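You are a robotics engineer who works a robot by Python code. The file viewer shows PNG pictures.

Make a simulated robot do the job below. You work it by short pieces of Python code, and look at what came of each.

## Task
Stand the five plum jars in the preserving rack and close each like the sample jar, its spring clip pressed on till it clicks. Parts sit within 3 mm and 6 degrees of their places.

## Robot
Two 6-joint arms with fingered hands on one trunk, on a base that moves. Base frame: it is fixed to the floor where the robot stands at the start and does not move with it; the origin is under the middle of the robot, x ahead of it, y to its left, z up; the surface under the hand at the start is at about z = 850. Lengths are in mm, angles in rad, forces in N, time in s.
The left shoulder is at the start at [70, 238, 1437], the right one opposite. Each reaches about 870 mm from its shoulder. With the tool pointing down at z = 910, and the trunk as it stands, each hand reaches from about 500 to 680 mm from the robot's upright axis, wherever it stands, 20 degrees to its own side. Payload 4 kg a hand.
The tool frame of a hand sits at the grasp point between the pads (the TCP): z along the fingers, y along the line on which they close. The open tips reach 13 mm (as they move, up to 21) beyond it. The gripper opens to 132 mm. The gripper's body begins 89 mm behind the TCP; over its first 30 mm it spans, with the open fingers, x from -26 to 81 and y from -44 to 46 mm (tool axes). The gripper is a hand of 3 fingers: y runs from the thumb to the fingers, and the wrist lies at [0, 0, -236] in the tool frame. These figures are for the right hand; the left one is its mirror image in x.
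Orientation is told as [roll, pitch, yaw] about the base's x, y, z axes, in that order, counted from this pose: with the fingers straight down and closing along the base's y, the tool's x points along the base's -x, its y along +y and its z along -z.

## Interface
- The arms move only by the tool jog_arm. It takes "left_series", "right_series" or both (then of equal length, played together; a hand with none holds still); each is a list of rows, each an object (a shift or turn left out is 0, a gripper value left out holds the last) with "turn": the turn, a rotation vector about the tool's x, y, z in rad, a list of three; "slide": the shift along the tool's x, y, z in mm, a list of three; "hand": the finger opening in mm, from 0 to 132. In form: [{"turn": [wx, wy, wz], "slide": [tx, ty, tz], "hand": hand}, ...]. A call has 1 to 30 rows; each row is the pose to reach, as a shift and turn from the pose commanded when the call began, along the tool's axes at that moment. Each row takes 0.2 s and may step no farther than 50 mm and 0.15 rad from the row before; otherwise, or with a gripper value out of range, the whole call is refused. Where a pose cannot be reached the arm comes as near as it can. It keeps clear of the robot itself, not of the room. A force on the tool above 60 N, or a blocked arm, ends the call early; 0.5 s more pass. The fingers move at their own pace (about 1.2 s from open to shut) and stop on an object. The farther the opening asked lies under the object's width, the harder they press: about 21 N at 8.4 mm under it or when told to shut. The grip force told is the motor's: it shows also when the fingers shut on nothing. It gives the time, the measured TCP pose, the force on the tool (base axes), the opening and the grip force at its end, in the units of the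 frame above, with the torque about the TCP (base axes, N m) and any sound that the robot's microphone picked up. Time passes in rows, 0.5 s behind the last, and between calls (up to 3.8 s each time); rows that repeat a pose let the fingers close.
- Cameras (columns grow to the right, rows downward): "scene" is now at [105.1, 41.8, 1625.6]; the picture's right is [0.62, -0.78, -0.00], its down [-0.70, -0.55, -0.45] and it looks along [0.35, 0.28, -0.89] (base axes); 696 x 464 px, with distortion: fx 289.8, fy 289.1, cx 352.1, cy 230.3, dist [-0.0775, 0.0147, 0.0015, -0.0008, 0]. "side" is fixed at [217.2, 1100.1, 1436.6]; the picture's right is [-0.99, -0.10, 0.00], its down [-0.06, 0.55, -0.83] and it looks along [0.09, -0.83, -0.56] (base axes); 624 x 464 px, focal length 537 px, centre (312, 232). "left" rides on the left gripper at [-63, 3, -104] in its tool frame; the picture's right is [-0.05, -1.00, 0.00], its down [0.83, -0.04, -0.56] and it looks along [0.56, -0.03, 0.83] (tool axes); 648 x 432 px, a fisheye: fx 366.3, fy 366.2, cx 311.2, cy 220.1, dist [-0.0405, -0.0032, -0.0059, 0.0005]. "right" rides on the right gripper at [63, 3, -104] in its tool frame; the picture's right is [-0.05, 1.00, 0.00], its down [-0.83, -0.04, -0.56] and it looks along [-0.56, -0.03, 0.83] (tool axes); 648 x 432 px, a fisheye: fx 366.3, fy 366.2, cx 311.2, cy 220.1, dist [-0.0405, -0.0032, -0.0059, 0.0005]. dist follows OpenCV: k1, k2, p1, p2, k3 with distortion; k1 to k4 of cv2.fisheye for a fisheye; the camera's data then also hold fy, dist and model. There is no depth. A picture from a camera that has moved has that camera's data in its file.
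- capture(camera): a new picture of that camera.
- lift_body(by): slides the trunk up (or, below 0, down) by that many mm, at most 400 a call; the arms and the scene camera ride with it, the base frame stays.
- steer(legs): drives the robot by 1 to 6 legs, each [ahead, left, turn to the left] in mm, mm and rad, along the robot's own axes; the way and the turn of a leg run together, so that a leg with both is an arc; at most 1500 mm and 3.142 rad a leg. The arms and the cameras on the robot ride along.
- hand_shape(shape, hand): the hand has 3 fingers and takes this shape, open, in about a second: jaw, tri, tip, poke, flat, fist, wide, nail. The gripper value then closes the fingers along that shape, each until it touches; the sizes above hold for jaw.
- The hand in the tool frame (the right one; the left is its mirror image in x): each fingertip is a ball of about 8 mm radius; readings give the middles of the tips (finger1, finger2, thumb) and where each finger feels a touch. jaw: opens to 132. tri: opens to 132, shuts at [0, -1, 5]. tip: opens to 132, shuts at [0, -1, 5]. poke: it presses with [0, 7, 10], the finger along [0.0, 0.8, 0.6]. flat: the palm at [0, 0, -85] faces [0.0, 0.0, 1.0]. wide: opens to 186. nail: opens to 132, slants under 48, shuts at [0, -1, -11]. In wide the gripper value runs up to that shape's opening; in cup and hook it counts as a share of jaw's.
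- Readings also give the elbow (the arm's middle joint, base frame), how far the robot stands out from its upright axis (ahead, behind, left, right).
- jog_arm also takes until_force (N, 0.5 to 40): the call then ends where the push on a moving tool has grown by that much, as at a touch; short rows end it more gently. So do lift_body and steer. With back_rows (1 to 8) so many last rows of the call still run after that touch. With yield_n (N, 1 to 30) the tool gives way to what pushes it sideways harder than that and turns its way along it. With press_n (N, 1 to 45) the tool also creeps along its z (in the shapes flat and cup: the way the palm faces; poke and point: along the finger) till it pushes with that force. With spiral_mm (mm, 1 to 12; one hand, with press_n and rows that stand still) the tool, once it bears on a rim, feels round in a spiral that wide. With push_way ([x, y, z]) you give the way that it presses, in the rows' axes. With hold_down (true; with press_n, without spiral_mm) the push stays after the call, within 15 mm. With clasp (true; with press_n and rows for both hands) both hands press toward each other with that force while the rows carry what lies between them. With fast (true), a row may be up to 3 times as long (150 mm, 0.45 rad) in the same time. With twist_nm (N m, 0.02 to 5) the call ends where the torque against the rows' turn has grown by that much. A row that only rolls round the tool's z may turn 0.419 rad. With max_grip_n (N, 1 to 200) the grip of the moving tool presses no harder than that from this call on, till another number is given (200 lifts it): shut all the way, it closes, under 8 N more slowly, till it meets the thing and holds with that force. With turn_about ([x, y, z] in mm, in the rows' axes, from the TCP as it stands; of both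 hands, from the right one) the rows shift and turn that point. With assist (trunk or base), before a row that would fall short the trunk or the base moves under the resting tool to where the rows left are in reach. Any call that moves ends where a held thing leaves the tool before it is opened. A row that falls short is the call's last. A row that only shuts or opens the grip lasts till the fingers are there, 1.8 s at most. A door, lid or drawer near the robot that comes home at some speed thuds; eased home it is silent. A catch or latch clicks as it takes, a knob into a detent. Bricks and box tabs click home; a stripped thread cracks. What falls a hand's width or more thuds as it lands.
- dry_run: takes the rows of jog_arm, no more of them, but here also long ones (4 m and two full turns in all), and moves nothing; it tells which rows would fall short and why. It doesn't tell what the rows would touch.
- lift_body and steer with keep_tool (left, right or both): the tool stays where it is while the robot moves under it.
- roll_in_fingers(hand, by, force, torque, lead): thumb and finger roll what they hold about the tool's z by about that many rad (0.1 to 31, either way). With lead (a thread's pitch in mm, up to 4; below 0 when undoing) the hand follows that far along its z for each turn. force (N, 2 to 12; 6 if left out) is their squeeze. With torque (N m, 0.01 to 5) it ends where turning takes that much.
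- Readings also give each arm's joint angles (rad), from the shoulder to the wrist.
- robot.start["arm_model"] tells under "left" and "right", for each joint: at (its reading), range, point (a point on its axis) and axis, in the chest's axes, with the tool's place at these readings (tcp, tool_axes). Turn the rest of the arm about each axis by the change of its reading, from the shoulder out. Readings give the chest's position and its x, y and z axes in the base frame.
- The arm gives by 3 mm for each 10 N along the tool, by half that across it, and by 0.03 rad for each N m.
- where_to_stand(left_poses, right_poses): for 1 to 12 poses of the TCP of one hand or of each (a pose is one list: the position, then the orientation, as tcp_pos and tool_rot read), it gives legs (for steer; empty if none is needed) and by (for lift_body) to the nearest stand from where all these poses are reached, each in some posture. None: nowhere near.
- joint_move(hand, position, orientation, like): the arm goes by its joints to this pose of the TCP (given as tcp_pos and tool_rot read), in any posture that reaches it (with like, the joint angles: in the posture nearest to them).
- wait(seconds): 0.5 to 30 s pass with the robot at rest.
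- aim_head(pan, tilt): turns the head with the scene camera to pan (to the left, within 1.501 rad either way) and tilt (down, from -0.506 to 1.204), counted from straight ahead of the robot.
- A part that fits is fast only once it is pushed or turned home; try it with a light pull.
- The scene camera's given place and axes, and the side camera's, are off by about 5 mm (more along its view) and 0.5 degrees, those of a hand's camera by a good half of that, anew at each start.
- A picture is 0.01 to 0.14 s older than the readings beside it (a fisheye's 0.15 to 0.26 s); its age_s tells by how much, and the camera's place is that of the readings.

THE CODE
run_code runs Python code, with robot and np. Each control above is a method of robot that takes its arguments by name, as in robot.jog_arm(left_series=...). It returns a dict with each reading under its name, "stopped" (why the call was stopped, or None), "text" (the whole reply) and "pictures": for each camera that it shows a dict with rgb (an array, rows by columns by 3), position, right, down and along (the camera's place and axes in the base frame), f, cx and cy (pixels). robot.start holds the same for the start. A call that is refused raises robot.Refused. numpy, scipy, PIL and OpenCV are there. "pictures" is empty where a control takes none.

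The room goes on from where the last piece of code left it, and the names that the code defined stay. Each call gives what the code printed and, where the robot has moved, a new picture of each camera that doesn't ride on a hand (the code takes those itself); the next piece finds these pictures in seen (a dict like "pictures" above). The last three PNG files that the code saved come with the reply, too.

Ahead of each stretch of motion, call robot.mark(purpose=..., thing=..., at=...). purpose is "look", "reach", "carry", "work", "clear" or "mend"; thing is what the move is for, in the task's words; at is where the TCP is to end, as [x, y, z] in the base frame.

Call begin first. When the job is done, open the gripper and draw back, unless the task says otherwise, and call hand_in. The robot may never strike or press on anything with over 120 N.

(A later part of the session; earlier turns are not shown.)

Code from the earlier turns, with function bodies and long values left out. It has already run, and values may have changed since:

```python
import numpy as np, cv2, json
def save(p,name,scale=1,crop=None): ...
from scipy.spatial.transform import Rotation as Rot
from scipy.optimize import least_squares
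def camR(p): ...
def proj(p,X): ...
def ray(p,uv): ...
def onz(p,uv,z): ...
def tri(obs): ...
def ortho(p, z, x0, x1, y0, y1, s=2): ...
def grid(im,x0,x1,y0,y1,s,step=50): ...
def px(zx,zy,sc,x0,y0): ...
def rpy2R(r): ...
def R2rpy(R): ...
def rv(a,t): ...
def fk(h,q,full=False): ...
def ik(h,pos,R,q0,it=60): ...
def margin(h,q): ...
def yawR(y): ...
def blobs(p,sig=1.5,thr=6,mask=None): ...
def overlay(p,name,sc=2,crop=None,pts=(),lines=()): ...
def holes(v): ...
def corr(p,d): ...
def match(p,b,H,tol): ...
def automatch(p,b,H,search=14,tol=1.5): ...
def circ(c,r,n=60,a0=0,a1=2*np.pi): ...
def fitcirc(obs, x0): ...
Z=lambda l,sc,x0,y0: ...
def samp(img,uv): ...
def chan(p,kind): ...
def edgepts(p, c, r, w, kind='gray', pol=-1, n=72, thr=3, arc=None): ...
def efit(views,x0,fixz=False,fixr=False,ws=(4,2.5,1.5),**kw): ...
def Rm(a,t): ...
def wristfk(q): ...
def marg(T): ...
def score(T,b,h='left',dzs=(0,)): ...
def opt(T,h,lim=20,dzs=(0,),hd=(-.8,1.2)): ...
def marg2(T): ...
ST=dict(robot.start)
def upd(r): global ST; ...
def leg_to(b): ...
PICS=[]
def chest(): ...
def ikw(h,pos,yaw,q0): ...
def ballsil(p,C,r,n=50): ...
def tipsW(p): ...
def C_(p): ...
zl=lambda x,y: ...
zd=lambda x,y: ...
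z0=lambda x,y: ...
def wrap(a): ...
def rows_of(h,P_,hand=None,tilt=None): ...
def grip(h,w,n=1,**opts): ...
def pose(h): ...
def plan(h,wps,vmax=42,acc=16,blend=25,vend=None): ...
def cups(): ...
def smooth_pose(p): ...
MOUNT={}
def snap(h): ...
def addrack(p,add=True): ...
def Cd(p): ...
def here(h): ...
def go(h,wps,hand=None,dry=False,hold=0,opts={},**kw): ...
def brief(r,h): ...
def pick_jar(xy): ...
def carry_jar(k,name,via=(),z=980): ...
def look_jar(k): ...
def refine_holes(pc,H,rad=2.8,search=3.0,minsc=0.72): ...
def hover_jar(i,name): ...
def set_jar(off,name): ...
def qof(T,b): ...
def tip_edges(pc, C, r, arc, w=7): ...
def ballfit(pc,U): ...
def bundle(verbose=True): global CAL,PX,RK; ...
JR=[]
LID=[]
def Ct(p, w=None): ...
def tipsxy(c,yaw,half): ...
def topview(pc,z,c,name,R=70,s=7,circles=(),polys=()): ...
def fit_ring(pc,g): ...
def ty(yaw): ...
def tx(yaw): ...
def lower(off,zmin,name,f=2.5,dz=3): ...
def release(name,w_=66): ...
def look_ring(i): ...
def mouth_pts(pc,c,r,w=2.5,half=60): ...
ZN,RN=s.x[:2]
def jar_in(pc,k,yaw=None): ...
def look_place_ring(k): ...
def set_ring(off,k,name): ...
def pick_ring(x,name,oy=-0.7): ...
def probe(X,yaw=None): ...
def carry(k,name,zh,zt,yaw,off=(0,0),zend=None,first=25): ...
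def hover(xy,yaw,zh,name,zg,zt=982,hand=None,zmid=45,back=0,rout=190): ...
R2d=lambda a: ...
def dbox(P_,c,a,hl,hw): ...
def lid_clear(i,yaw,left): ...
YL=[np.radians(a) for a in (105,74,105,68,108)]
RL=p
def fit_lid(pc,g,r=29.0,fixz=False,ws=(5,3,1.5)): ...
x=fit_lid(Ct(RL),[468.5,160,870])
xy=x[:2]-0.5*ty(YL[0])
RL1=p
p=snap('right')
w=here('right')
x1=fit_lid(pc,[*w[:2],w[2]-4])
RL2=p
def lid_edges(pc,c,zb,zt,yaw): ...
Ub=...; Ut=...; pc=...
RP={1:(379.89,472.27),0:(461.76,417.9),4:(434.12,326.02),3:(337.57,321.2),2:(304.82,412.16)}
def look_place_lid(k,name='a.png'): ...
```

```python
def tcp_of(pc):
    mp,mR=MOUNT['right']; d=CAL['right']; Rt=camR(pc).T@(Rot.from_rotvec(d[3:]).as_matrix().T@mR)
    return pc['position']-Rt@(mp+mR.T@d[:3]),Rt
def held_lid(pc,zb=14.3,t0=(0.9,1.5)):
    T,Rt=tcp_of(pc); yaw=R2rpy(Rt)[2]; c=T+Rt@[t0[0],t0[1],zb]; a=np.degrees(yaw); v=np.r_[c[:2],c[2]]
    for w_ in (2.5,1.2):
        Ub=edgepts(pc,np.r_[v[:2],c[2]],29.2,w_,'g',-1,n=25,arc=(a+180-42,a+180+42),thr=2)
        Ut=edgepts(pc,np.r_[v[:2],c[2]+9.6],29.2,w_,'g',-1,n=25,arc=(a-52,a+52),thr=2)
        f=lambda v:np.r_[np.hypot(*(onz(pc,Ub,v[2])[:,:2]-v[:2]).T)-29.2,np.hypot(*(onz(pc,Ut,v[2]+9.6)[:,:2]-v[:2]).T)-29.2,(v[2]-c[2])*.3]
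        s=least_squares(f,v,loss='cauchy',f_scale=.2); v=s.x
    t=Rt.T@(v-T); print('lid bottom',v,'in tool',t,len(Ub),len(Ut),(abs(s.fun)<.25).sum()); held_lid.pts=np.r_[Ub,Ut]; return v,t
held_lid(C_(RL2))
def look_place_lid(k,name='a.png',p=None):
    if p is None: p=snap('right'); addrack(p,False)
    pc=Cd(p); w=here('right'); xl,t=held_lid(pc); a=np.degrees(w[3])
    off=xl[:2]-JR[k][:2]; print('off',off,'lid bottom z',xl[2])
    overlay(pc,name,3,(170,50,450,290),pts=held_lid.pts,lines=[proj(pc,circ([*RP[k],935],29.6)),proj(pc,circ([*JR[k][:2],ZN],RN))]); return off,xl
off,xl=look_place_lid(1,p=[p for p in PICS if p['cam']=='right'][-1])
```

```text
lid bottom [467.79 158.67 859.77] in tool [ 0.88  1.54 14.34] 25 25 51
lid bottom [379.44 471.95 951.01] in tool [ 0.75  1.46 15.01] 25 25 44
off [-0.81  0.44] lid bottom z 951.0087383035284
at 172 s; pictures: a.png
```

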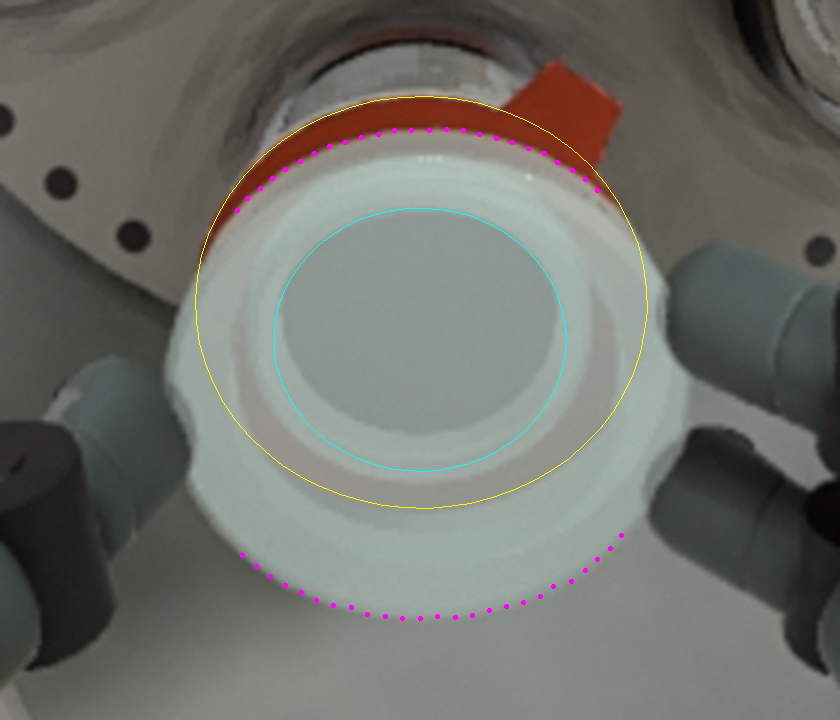

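```python
r=lower(off,947.5,'glass lid 1',f=3)
off,xl=look_place_lid(1)
Dn=snap('side'); save(Dn,'b.png',8,(205,225,295,315))
```

```text
t 174.1 pos [382.1 473.6 952.7] rot [0.005, -0.005, 1.836] F [0.0, -0.1, -0.2] T [-0.01, 0.03, -0.01] w 51.0 g 10.7 stop: stopped in row 6 (right hand): the force on the tool changed by as much as  [] [[9.9, 29.0, 5.4], [-9.9, 28.3, 6.3], [-0.5, -27.0, 3.5]]
holes 8 pose fix [-0.5  -0.    0.65] [ 0.04 -0.01  0.05]
lid bottom [381.74 472.37 938.44] in tool [ 0.78  1.47 14.49] 24 25 36
off [1.49 0.86] lid bottom z 938.4406373702544
at 174 s; pictures: scene, side, a.png, b.png
```

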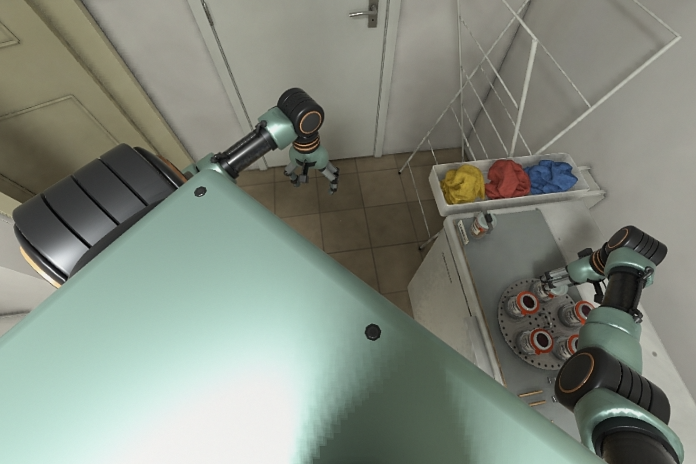

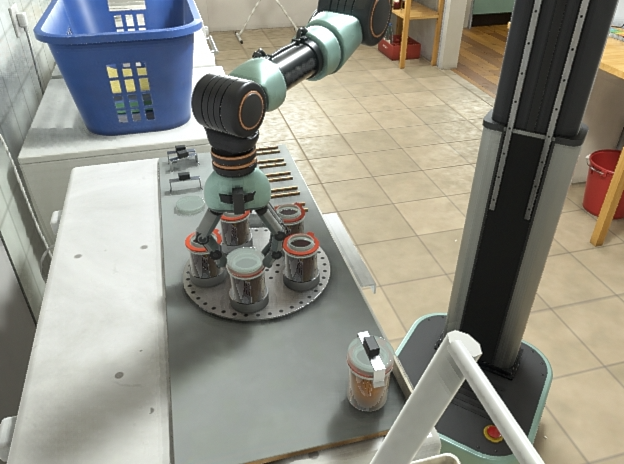

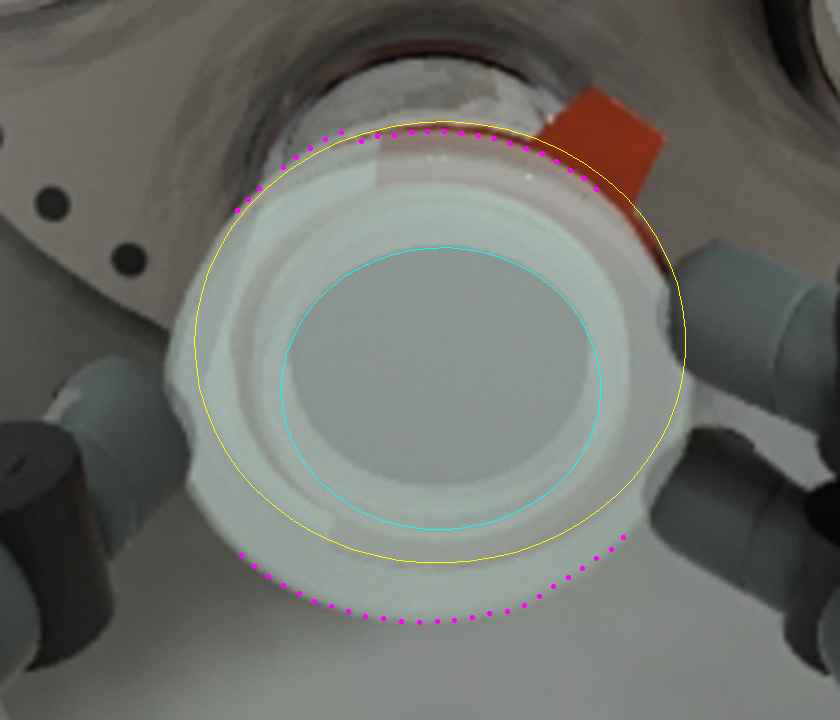

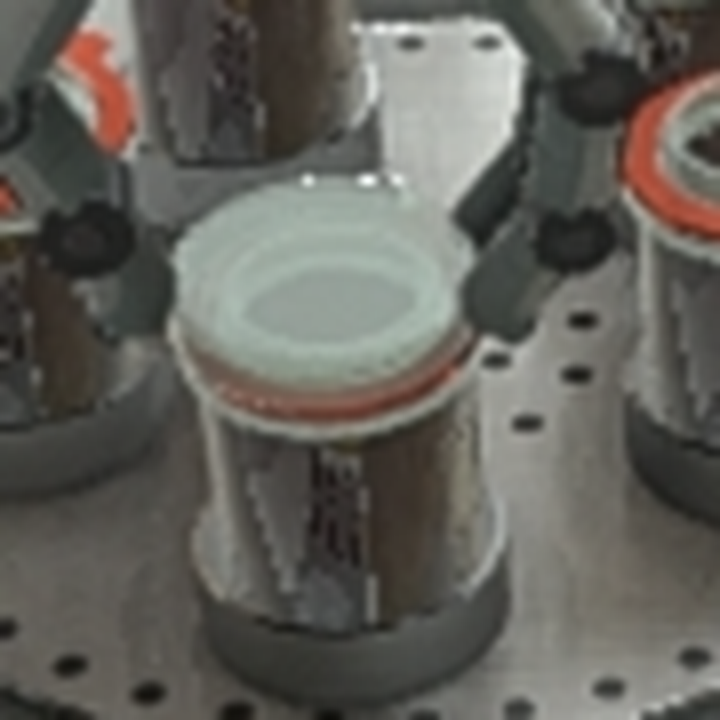

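```python
off,xl=look_place_lid(1,'b.png')
w=here('right'); w[:2]-=0.8*off
r=go('right',[[w[0],w[1],w[2]-1.5,w[3]]],vmax=1.5,acc=2,opts=dict(until_force=3))
off,xl=look_place_lid(1)
```

```text
holes 8 pose fix [-0.5  -0.01  0.65] [ 0.04 -0.01  0.05]
lid bottom [381.87 472.36 938.43] in tool [ 0.82  1.35 14.49] 23 25 33
off [1.62 0.86] lid bottom z 938.4319012405238
t 175.0 pos [380.6 471.7 953.6] rot [-0.004, 0.005, 1.835] F [0.9, 0.8, 2.6] T [0.03, 0.05, 0.01] w 51.0 g 10.5 stop:  [] [[9.7, 29.1, 4.5], [-10.2, 27.6, 5.8], [-0.7, -27.2, 3.6]]
   miss [-0.21 -1.22  2.4 ]
holes 9 pose fix [-1.43  0.1   0.98] [ 0.04 -0.    0.03]
lid bottom [381.16 471.04 938.69] in tool [ 0.94  1.23 14.19] 24 25 33
off [ 0.91 -0.47] lid bottom z 938.6858343104585
at 175 s; pictures: scene, side, b.png, a.png
```

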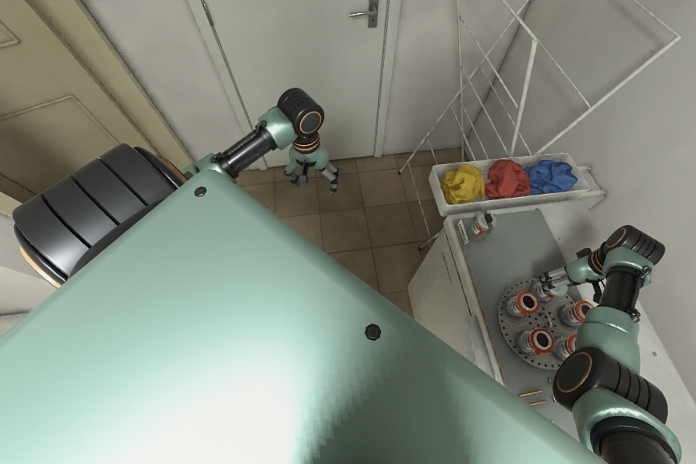

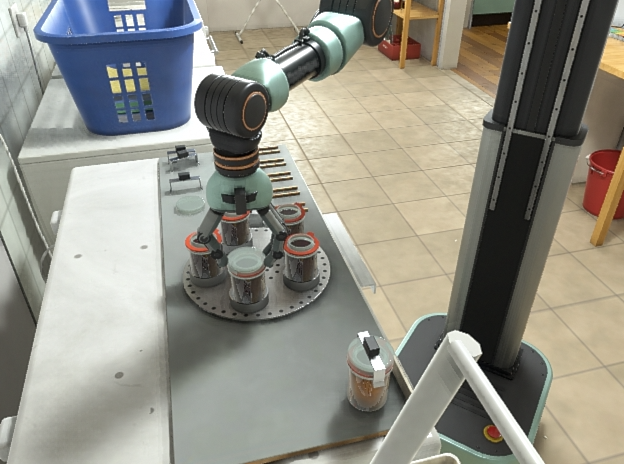

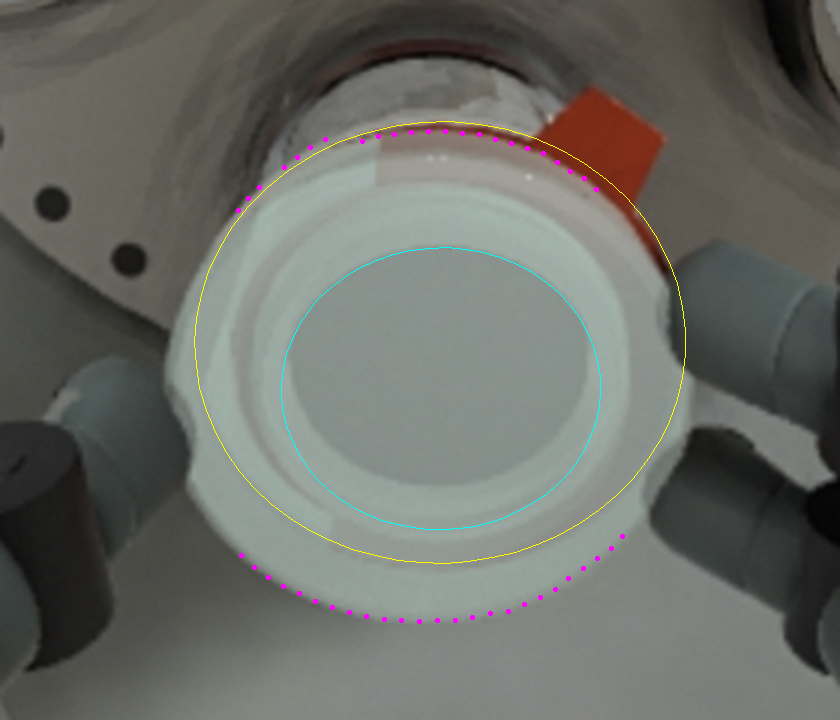

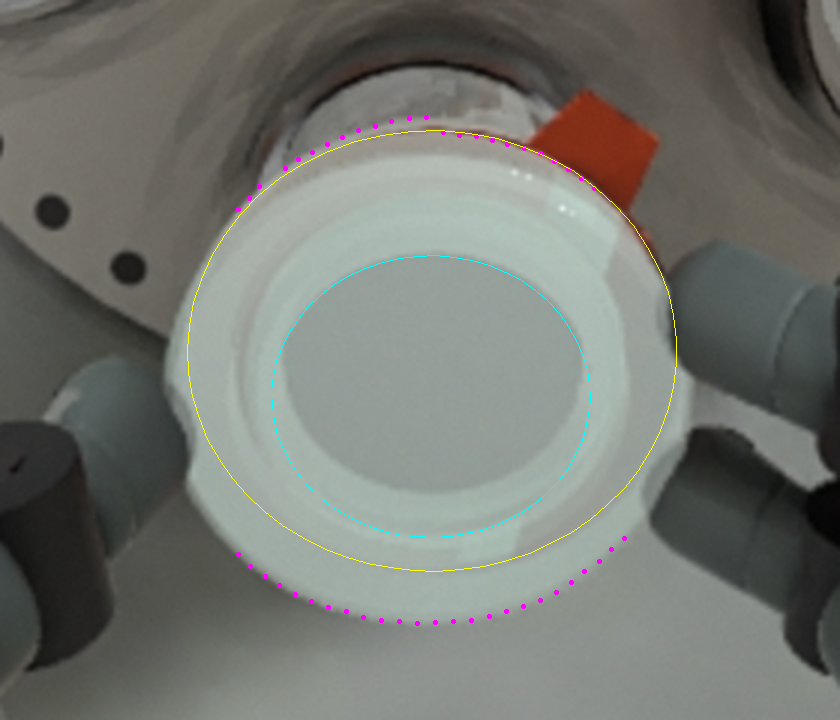

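```python
LPOS={1:xl[:2].copy()}
def get_lid(i,name,zmid=45,back=0):
    hover(LID[i][:2]+[-.8,1.8],YL[i],897,name,875,zt=990,zmid=zmid,back=back)
    p=snap('right'); pc=Ct(p); x=fit_lid(pc,[LID[i][0]-1,LID[i][1]+2,869])
    overlay(pc,'c.png',1.5,lines=[proj(pc,circ(x,x[3]))])
    assert efit.q[0]>40 and 864<x[2]<873 and np.linalg.norm(x[:2]-here('right')[:2])<6
    xy=x[:2]-0.8*ty(YL[i])
    robot.mark(purpose='reach',thing=name,at=[*xy,875])
    r=go('right',[[*xy,888,YL[i]],[*xy,x[2]+4.6,YL[i]]],vmax=5,acc=10,vend=2,blend=4,opts=dict(until_force=3))
    p=snap('right'); w=here('right'); x1=fit_lid(Ct(p),[*w[:2],w[2]-5]); t=yawR(w[3]).T@(x1[:3]-w[:3]); print('in tool',t)
    assert 3<t[2]<7.3 and np.hypot(*t[:2])<4.5
    r=grip('right',42,max_grip_n=10); assert 47<r['right_gripper_width']<54
    p=snap('right'); v,t=held_lid(C_(p)); return t
release('glass lid 1',71)
t=get_lid(1,'glass lid 2')
carry(0,'glass lid 2',966,988,YL[1],t[:2],952)
off,xl=look_place_lid(0)
```

```text
t 176.1 pos [381.1 472.6 951.3] rot [-0.004, 0.007, 1.835] F [0.5, -0.5, 0.5] T [-0.01, 0.0, 0.01] w 70.1 g 0.2 stop:  [] 
   tips [[11.5, 42.7, 5.3], [-12.0, 43.1, 4.8], [0.3, -45.0, 4.4]]
t 180.7 pos [493.9  94.  897.6] rot [-0.001, 0.004, 1.292] F [0.1, -0.4, -0.1] T [0.04, 0.0, -0.01] w 70.3 g 0.0 stop:  [] 
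   miss [ 0.46 -0.4   0.6 ]
lid [493.48  94.61 868.14  29.  ] (60, 70)
t 182.3 pos [495.3  94.3 875.1] rot [-0.001, 0.004, 1.292] F [0.2, -1.0, 1.0] T [0.02, 0.04, 0.0] w 70.3 g 0.1 stop:  [] [None, [-14.9, 45.5, 13.5], None]
   miss [ 1.05 -0.09  2.36]
lid [494.48  94.59 866.06  29.  ] (61, 72)
in tool [-0.17  0.25  7.62]
Traceback (most recent call last):
  File "code73", line 16, in <module>
    t=get_lid(1,'glass lid 2')
  File "code73", line 12, in get_lid
    assert 3<t[2]<7.3 and np.hypot(*t[:2])<4.5
           ^^^^^^^^^^^^^^^^^^^^^^^^^^^^^^^^^^^
AssertionError
at 182 s; pictures: scene, side, c.png
```

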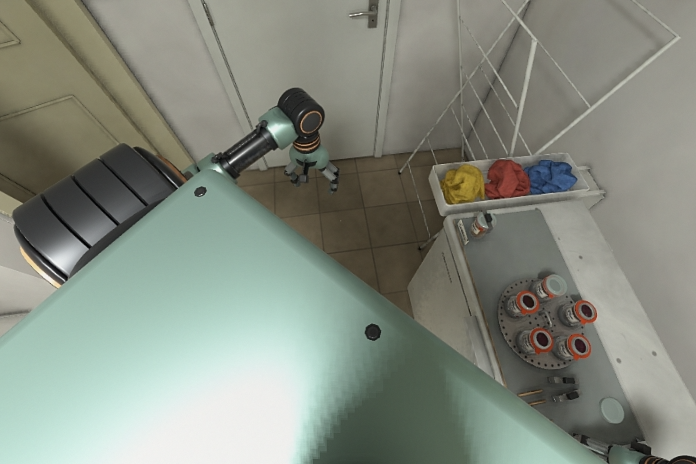

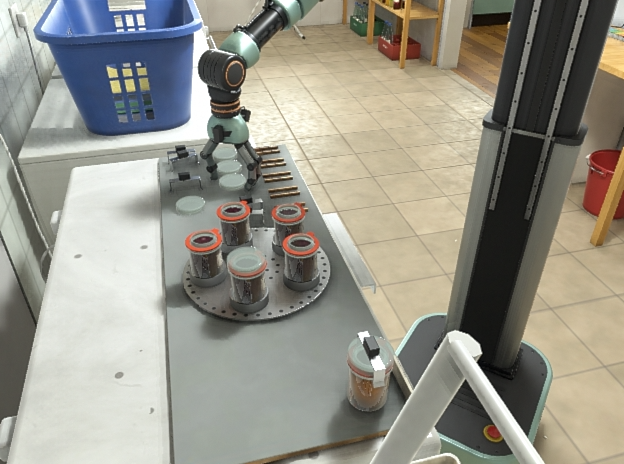

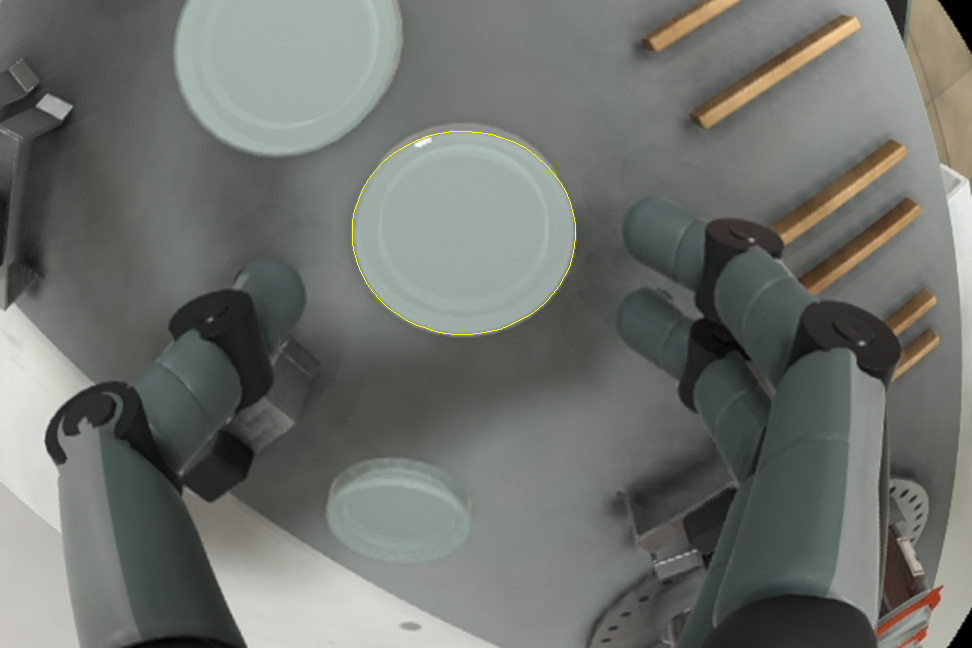

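```python
def get_lid(i,name,zmid=45,back=0):
    hover(LID[i][:2]+[-.8,1.8],YL[i],897,name,875,zt=990,zmid=zmid,back=back)
    p=snap('right'); pc=Ct(p); x=fit_lid(pc,[LID[i][0]-1,LID[i][1]+2,869])
    overlay(pc,'c.png',1.5,lines=[proj(pc,circ(x,x[3]))])
    assert efit.q[0]>40 and 864<x[2]<873 and np.linalg.norm(x[:2]-here('right')[:2])<6
    xy=x[:2]-0.8*ty(YL[i])
    robot.mark(purpose='reach',thing=name,at=[*xy,875])
    r=go('right',[[*xy,888,YL[i]],[*xy,x[2]+5,YL[i]]],vmax=5,acc=10,vend=2,blend=4,opts=dict(until_force=3))
    p=snap('right'); w=here('right'); x1=fit_lid(Ct(p),[*w[:2],w[2]-5]); t=yawR(w[3]).T@(x1[:3]-w[:3]); print('in tool',t)
    assert 3<t[2]<8.5 and np.hypot(*t[:2])<4.5
    return grip_lid()
def grip_lid():
    r=grip('right',42,max_grip_n=10); assert 47<r['right_gripper_width']<54
    p=snap('right'); v,t=held_lid(C_(p)); return t
t=grip_lid()
carry(0,'glass lid 2',966,988,YL[1],t[:2],952)
off,xl=look_place_lid(0)
```

```text
t 183.4 pos [495.2  94.4 875.2] rot [-0.001, 0.004, 1.292] F [0.8, 0.3, 0.2] T [0.0, 0.05, 0.0] w 50.9 g 10.1 stop:  [] [[9.4, 28.7, 5.1], [-10.1, 27.1, 5.6], [0.0, -27.7, 4.1]]
   tips [[12.4, 32.3, 4.6], [-11.3, 33.3, 5.3], [-0.4, -34.1, 3.9]]
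lid bottom [493.34  94.03 860.56] in tool [-0.44  0.92 14.31] 25 25 51
t 187.4 pos [461.3 418.8 966. ] rot [-0.003, 0.004, 1.292] F [-0.1, 0.2, -0.6] T [-0.05, 0.0, 0.01] w 50.5 g 10.3 stop:  [] [[8.8, 28.0, 5.0], [-10.0, 26.5, 5.5], [0.5, -27.7, 3.4]]
   miss [-0.99  1.47  0.  ]
holes 17 pose fix [-0.53 -0.77  0.68] [-0.04  0.01 -0.  ]
lid bottom [461.53 417.82 950.25] in tool [-0.45  0.48 15.04] 25 20 42
off [ 0.01 -0.18] lid bottom z 950.249466092596
at 187 s; pictures: scene, side, a.png
```

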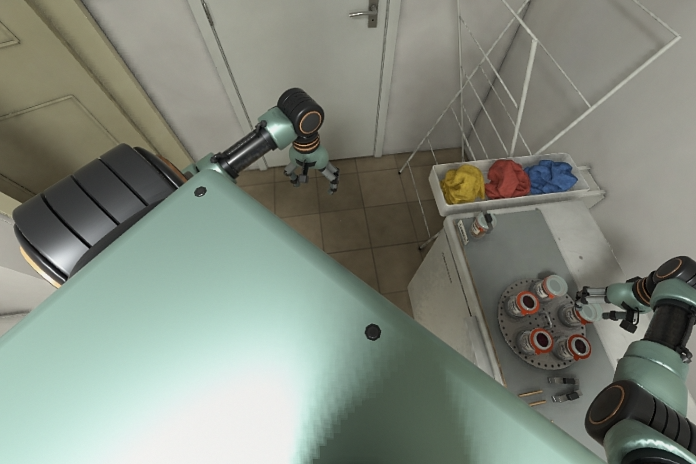

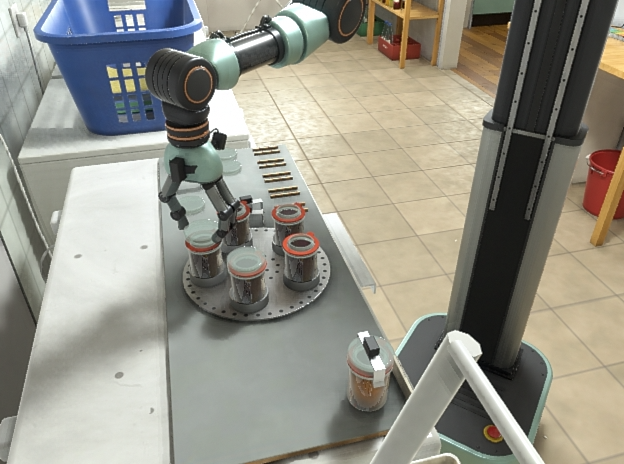

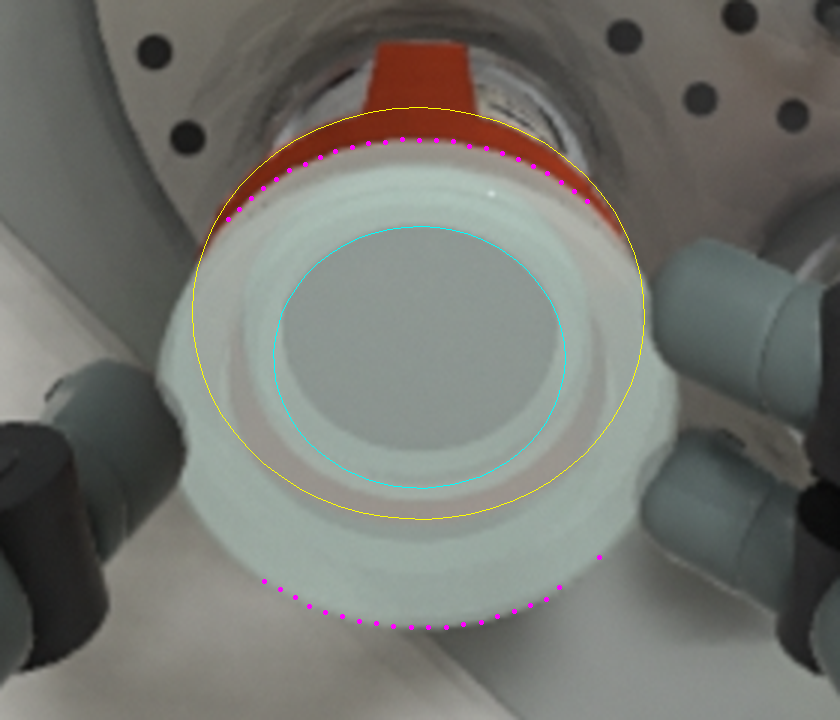

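```python
def set_lid(off,k,name):
    r=lower(off,948,name,f=3)
    off,xl=look_place_lid(k,'b.png'); LPOS[k]=xl[:2].copy()
    assert xl[2]<940 and np.linalg.norm(off)<1.9 and (r['stopped'] or r['right_ft_force'][2]>1)
    release(name,71)
set_lid(off,0,'glass lid 2')
t=get_lid(2,'glass lid 3',zmid=35)
carry(2,'glass lid 3',966,990,YL[2],t[:2],952)
off,xl=look_place_lid(2)
```

```text
t 189.0 pos [461.8 417.8 954.6] rot [-0.001, 0.004, 1.292] F [-0.8, 0.3, 0.2] T [0.02, 0.05, -0.04] w 50.5 g 10.1 stop: stopped in row 6 (right hand): the force on the tool changed by as much as  [] [[9.0, 27.5, 4.8], [-8.8, 26.9, 6.2], [0.2, -27.6, 3.7]]
holes 16 pose fix [ 1.68 -0.12  1.39] [-0.08 -0.07 -0.04]
lid bottom [461.18 418.66 938.75] in tool [-0.47  0.38 14.6 ] 25 25 37
off [-0.34  0.65] lid bottom z 938.7457238826019
t 190.3 pos [461.8 418.  953.6] rot [-0.003, 0.004, 1.292] F [-0.3, -0.5, -0.4] T [-0.01, 0.0, -0.03] w 69.7 g 0.0 stop:  [] 
   tips [[12.0, 43.2, 4.9], [-12.4, 43.3, 5.0], [-0.1, -43.7, 3.7]]
t 194.2 pos [514.9  27.5 895.5] rot [0.003, -0.003, 1.832] F [-0.2, 0.5, 0.0] T [0.0, 0.03, 0.03] w 70.1 g 0.0 stop:  [] 
   miss [-2.14 -2.37 -1.5 ]
lid [518.06  29.22 867.34  29.  ] (63, 72)
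t 196.2 pos [519.4  30.6 874.2] rot [0.003, -0.003, 1.832] F [-0.1, -0.7, 0.6] T [0.01, 0.06, 0.04] w 70.4 g 0.1 stop: stopped in row 7 (right hand): the force on the tool changed by as much as  [] [[12.4, 45.0, 13.2], None, None]
lid [518.49  30.82 869.33  29.  ] (56, 72)
in tool [-0.45  0.83  4.87]
t 197.5 pos [519.5  30.4 874. ] rot [0.003, -0.003, 1.83] F [0.6, 1.2, 0.4] T [-0.02, 0.03, 0.04] w 51.3 g 9.9 stop:  [] [[9.9, 28.5, 6.4], [-9.0, 29.4, 5.4], [-0.6, -26.8, 3.8]]
   tips [[11.4, 32.5, 5.2], [-11.4, 33.6, 5.2], [0.4, -33.6, 4.5]]
lid bottom [518.05  29.64 859.91] in tool [-0.55  1.32 14.22] 25 25 51
t 202.3 pos [304.8 408.6 966.5] rot [-0.005, -0.001, 1.831] F [-0.4, -0.6, -1.9] T [0.02, -0.05, -0.03] w 51.4 g 10.2 stop:  [] [[9.7, 28.9, 5.0], [-8.5, 27.4, 5.2], [-1.2, -28.1, 3.5]]
   miss [-1.48 -2.43  0.5 ]
holes 23 pose fix [0.81 0.88 1.73] [ 0.14  0.04 -0.  ]
lid bottom [302.43 409.96 950.59] in tool [-0.43  0.97 14.58] 25 25 49
off [-2.43 -1.26] lid bottom z 950.5928549631009
at 202 s; pictures: scene, side, b.png, c.png, a.png
```

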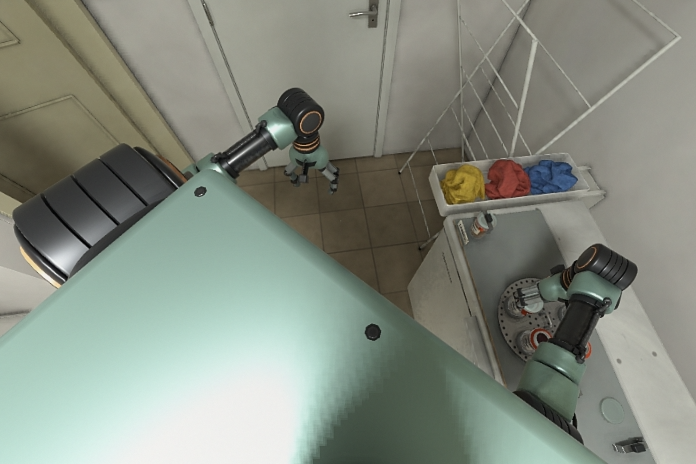

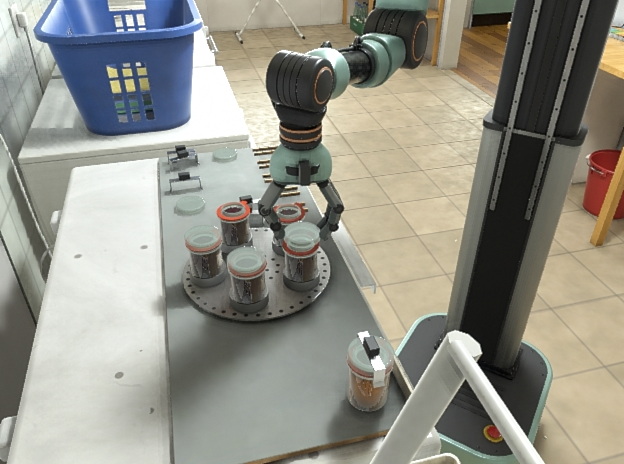

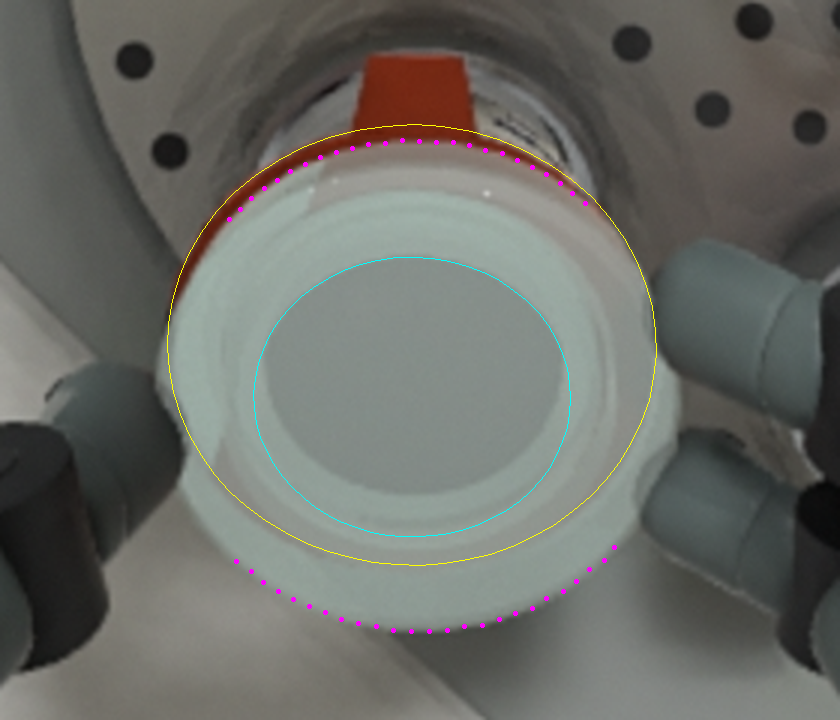

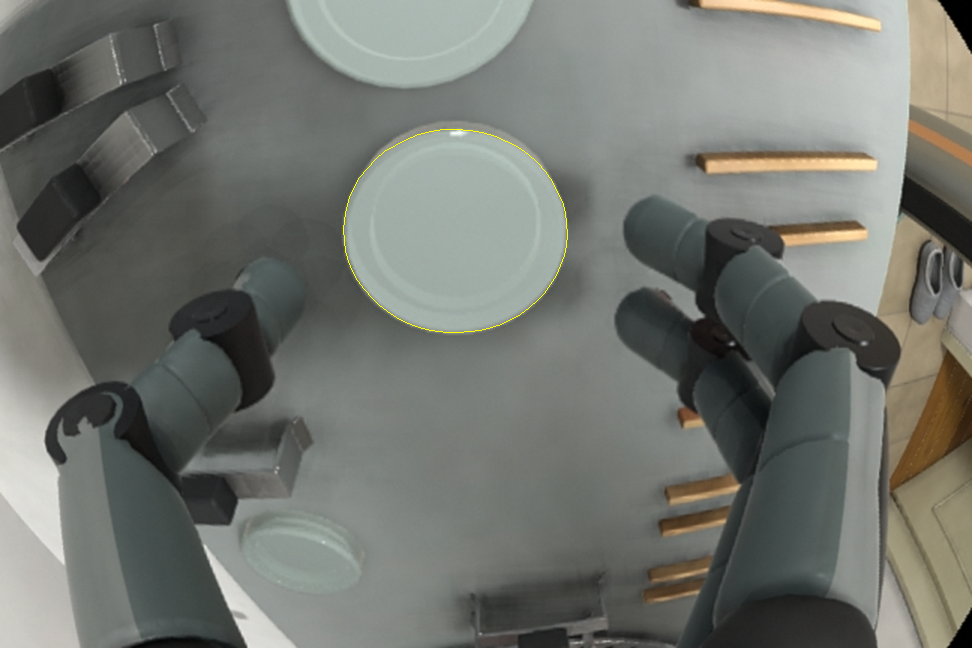

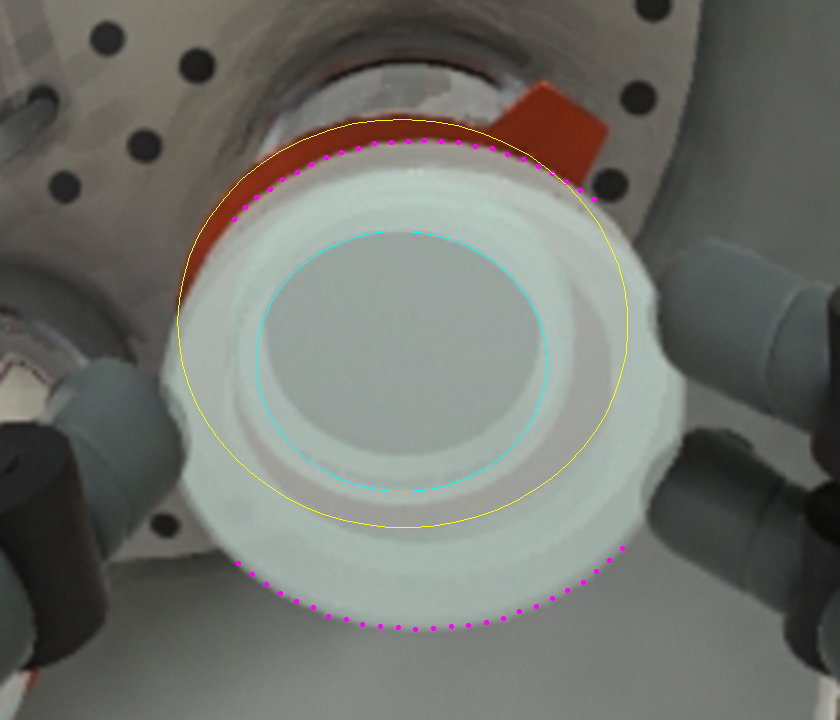

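```python
def set_lid(off,k,name):
    r=lower(off,948,name,f=3,dz=1.5)
    off,xl=look_place_lid(k,'b.png'); LPOS[k]=xl[:2].copy()
    assert xl[2]<940 and np.linalg.norm(off)<1.9 and (r['stopped'] or r['right_ft_force'][2]>1)
    release(name,71)
set_lid(off*0.9,2,'glass lid 3')
t=get_lid(3,'glass lid 4',zmid=22,back=15)
carry(3,'glass lid 4',966,988,YL[3],t[:2],952,first=15)
off,xl=look_place_lid(3)
```

```text
t 204.1 pos [306.2 411.3 953.5] rot [-0.005, -0.001, 1.831] F [0.2, -0.5, 0.7] T [0.0, 0.05, -0.02] w 51.4 g 9.3 stop: stopped in row 6 (right hand): the force on the tool changed by as much as  [] [[9.6, 27.4, 5.3], [-9.1, 28.4, 5.1], [-1.3, -27.8, 4.3]]
holes 22 pose fix [-0.3  -0.51  0.51] [ 0.15  0.02 -0.  ]
lid bottom [305.97 411.1  938.67] in tool [-0.52  0.95 14.28] 24 25 46
off [ 1.11 -0.12] lid bottom z 938.6744728506002
t 205.2 pos [306.1 411.1 953.2] rot [-0.005, -0.001, 1.831] F [-0.3, -0.4, -0.5] T [-0.01, 0.01, -0.01] w 69.5 g 0.2 stop:  [] 
   tips [[11.7, 42.9, 4.7], [-12.0, 42.2, 4.5], [0.3, -43.8, 3.9]]
t 210.2 pos [544.2 -36.2 897.6] rot [0.001, 0.005, 1.194] F [0.0, 0.8, -0.4] T [0.02, 0.0, 0.01] w 69.6 g 0.0 stop:  [] 
   miss [ 2.01 -0.7   0.6 ]
lid [539.73 -35.66 869.26  29.  ] (60, 71)
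t 211.8 pos [541.1 -34.7 876.1] rot [0.003, 0.003, 1.194] F [0.2, -0.1, 0.8] T [0.0, 0.01, 0.01] w 69.6 g 0.0 stop:  [] 
   miss [0.63 1.26 1.84]
lid [540.8  -35.67 867.83  29.  ] (56, 70)
in tool [ 0.17 -0.15  7.17]
t 212.9 pos [541.1 -34.8 876. ] rot [0.001, 0.005, 1.194] F [-0.4, -1.0, 1.7] T [0.03, 0.05, 0.0] w 50.6 g 9.2 stop:  [] [[8.7, 29.4, 4.9], [-9.7, 27.4, 6.9], [1.3, -28.0, 5.0]]
   tips [[12.2, 33.7, 4.6], [-12.0, 34.6, 5.1], [-0.1, -33.7, 3.7]]
lid bottom [540.92 -34.98 860.37] in tool [-0.57  1.16 15.54] 25 22 47
t 215.3 pos [444.5 136.1 966.8] rot [0.005, 0.001, 1.191] F [-0.4, -0.2, 0.3] T [0.03, 0.02, 0.03] w 41.7 g 0.0 stop: stopped in row 10 (right hand): the held thing left the tool; the commanded [] 
holes 3
lid bottom [442.7  134.17 953.39] in tool [ 2.55  1.44 14.36] 9 15 11
off [ 105.2  -187.01] lid bottom z 953.3889181377173
at 215 s; pictures: scene, side, b.png, c.png, a.png
```

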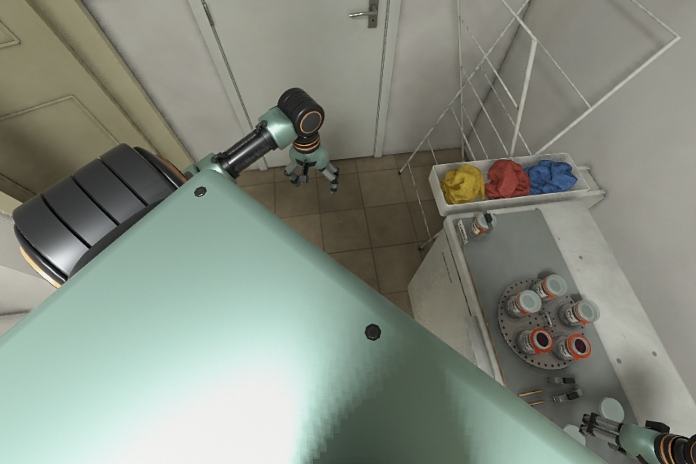

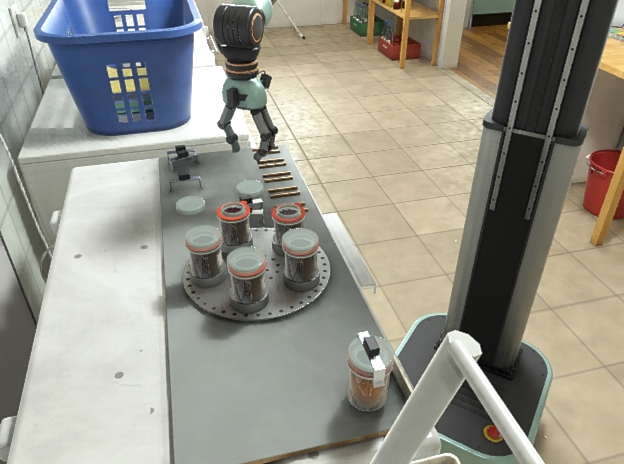

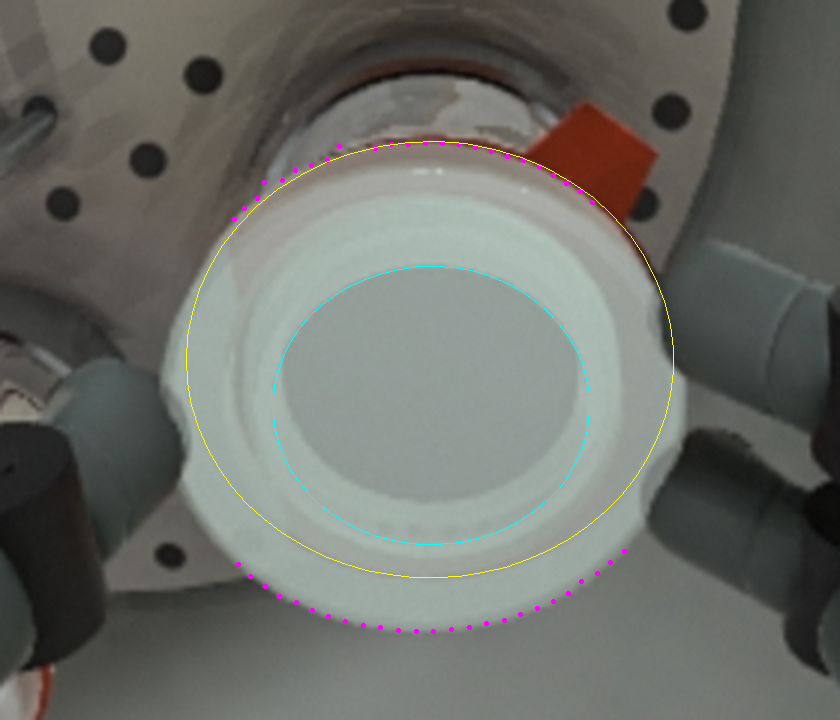

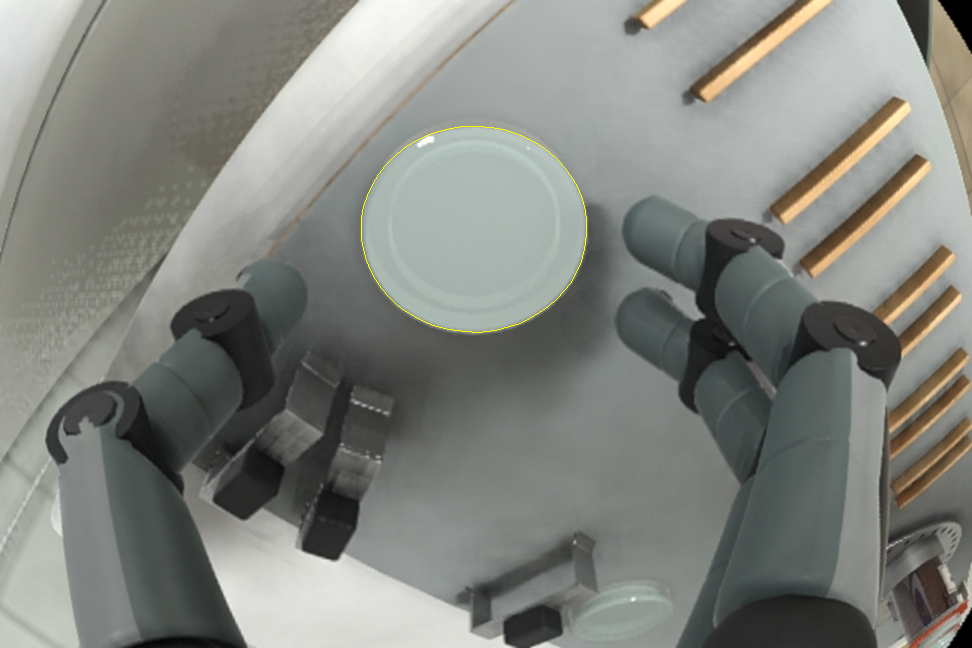

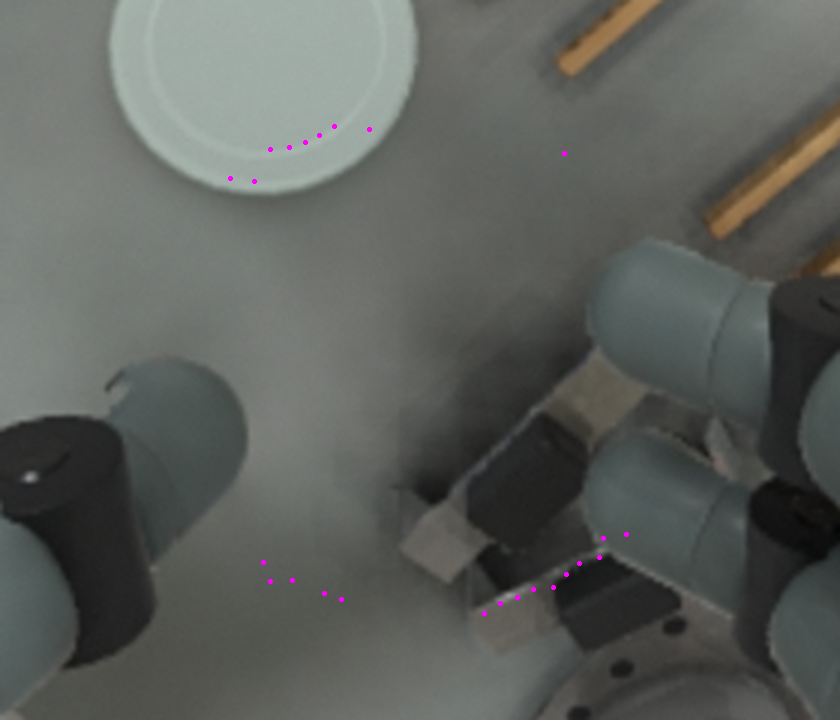

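```python
print(ST['text'] if 'text' in ST else '')
p=snap('right'); pc=Ct(p); RF=p
g=onz(pc,(258,65),869); x=fit_lid(pc,g); overlay(pc,'a.png',2,lines=[proj(pc,circ(x,x[3]))]); save(p,'b.png',8,(195,5,320,125))
Dn=snap('side'); save(Dn,'c.png',8,(160,140,310,235))
```

```text
t: 215.3
left_tcp_pos: [-301.3, 565.2, 1051.4]
left_tool_rot: [-0.005, -0.004, -1.474]
left_ft_force: [0.7, 0.0, 1.0]
left_wrist_torque: [0.01, 0.02, 0.01]
left_gripper_width: 76.0
left_grip_force: 0.0
left_shape: jaw
left_fingertips: [[-12.8, 45.4, 4.9], [12.1, 46.5, 5.6], [0.5, -47.2, 3.7]]
left_joint angles: [-0.07, 0.745, 0.0, 1.941, 0.759, -1.777, -0.778]
left_elbow: [-489.4, 313.3, 1244.4]
right_tcp_pos: [444.5, 136.1, 966.8]
right_tool_rot: [0.005, 0.001, 1.191]
right_ft_force: [-0.4, -0.2, 0.3]
right_wrist_torque: [0.03, 0.02, 0.03]
right_gripper_width: 41.7
right_grip_force: 0.0
right_shape: jaw
right_fingertips: [[12.6, 29.1, 5.3], [-11.8, 29.2, 4.7], [-0.5, -29.9, 4.0]]
right_joint angles: [-0.403, 0.958, 0.0, 1.819, 0.892, -1.318, -1.429]
right_elbow: [349.8, -148.7, 1301.5]
right joints allow a turn about the tool's z of: [4.363, -1.571]
trunk travel left (down, up): [-928.0, 12.0]
robot x, y, heading: [-114.2, 42.9, 1.127]
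stands out: [447.0, 265.0, 529.0, 575.0]
chest position: [-109.1, 41.1, 1482.9]
chest axes: [[0.43, 0.9028, -0.0007], [-0.9028, 0.43, 0.0012], [0.0014, 0.0001, 1.0]]
head pan, tilt: [0.67, 1.098]
stopped in row 10 (right hand): the held thing left the tool; the commanded pose is now the measured one
lid [460.36 101.42 864.77  29.  ] (56, 72)
at 215 s; pictures: a.png, b.png, c.png
```

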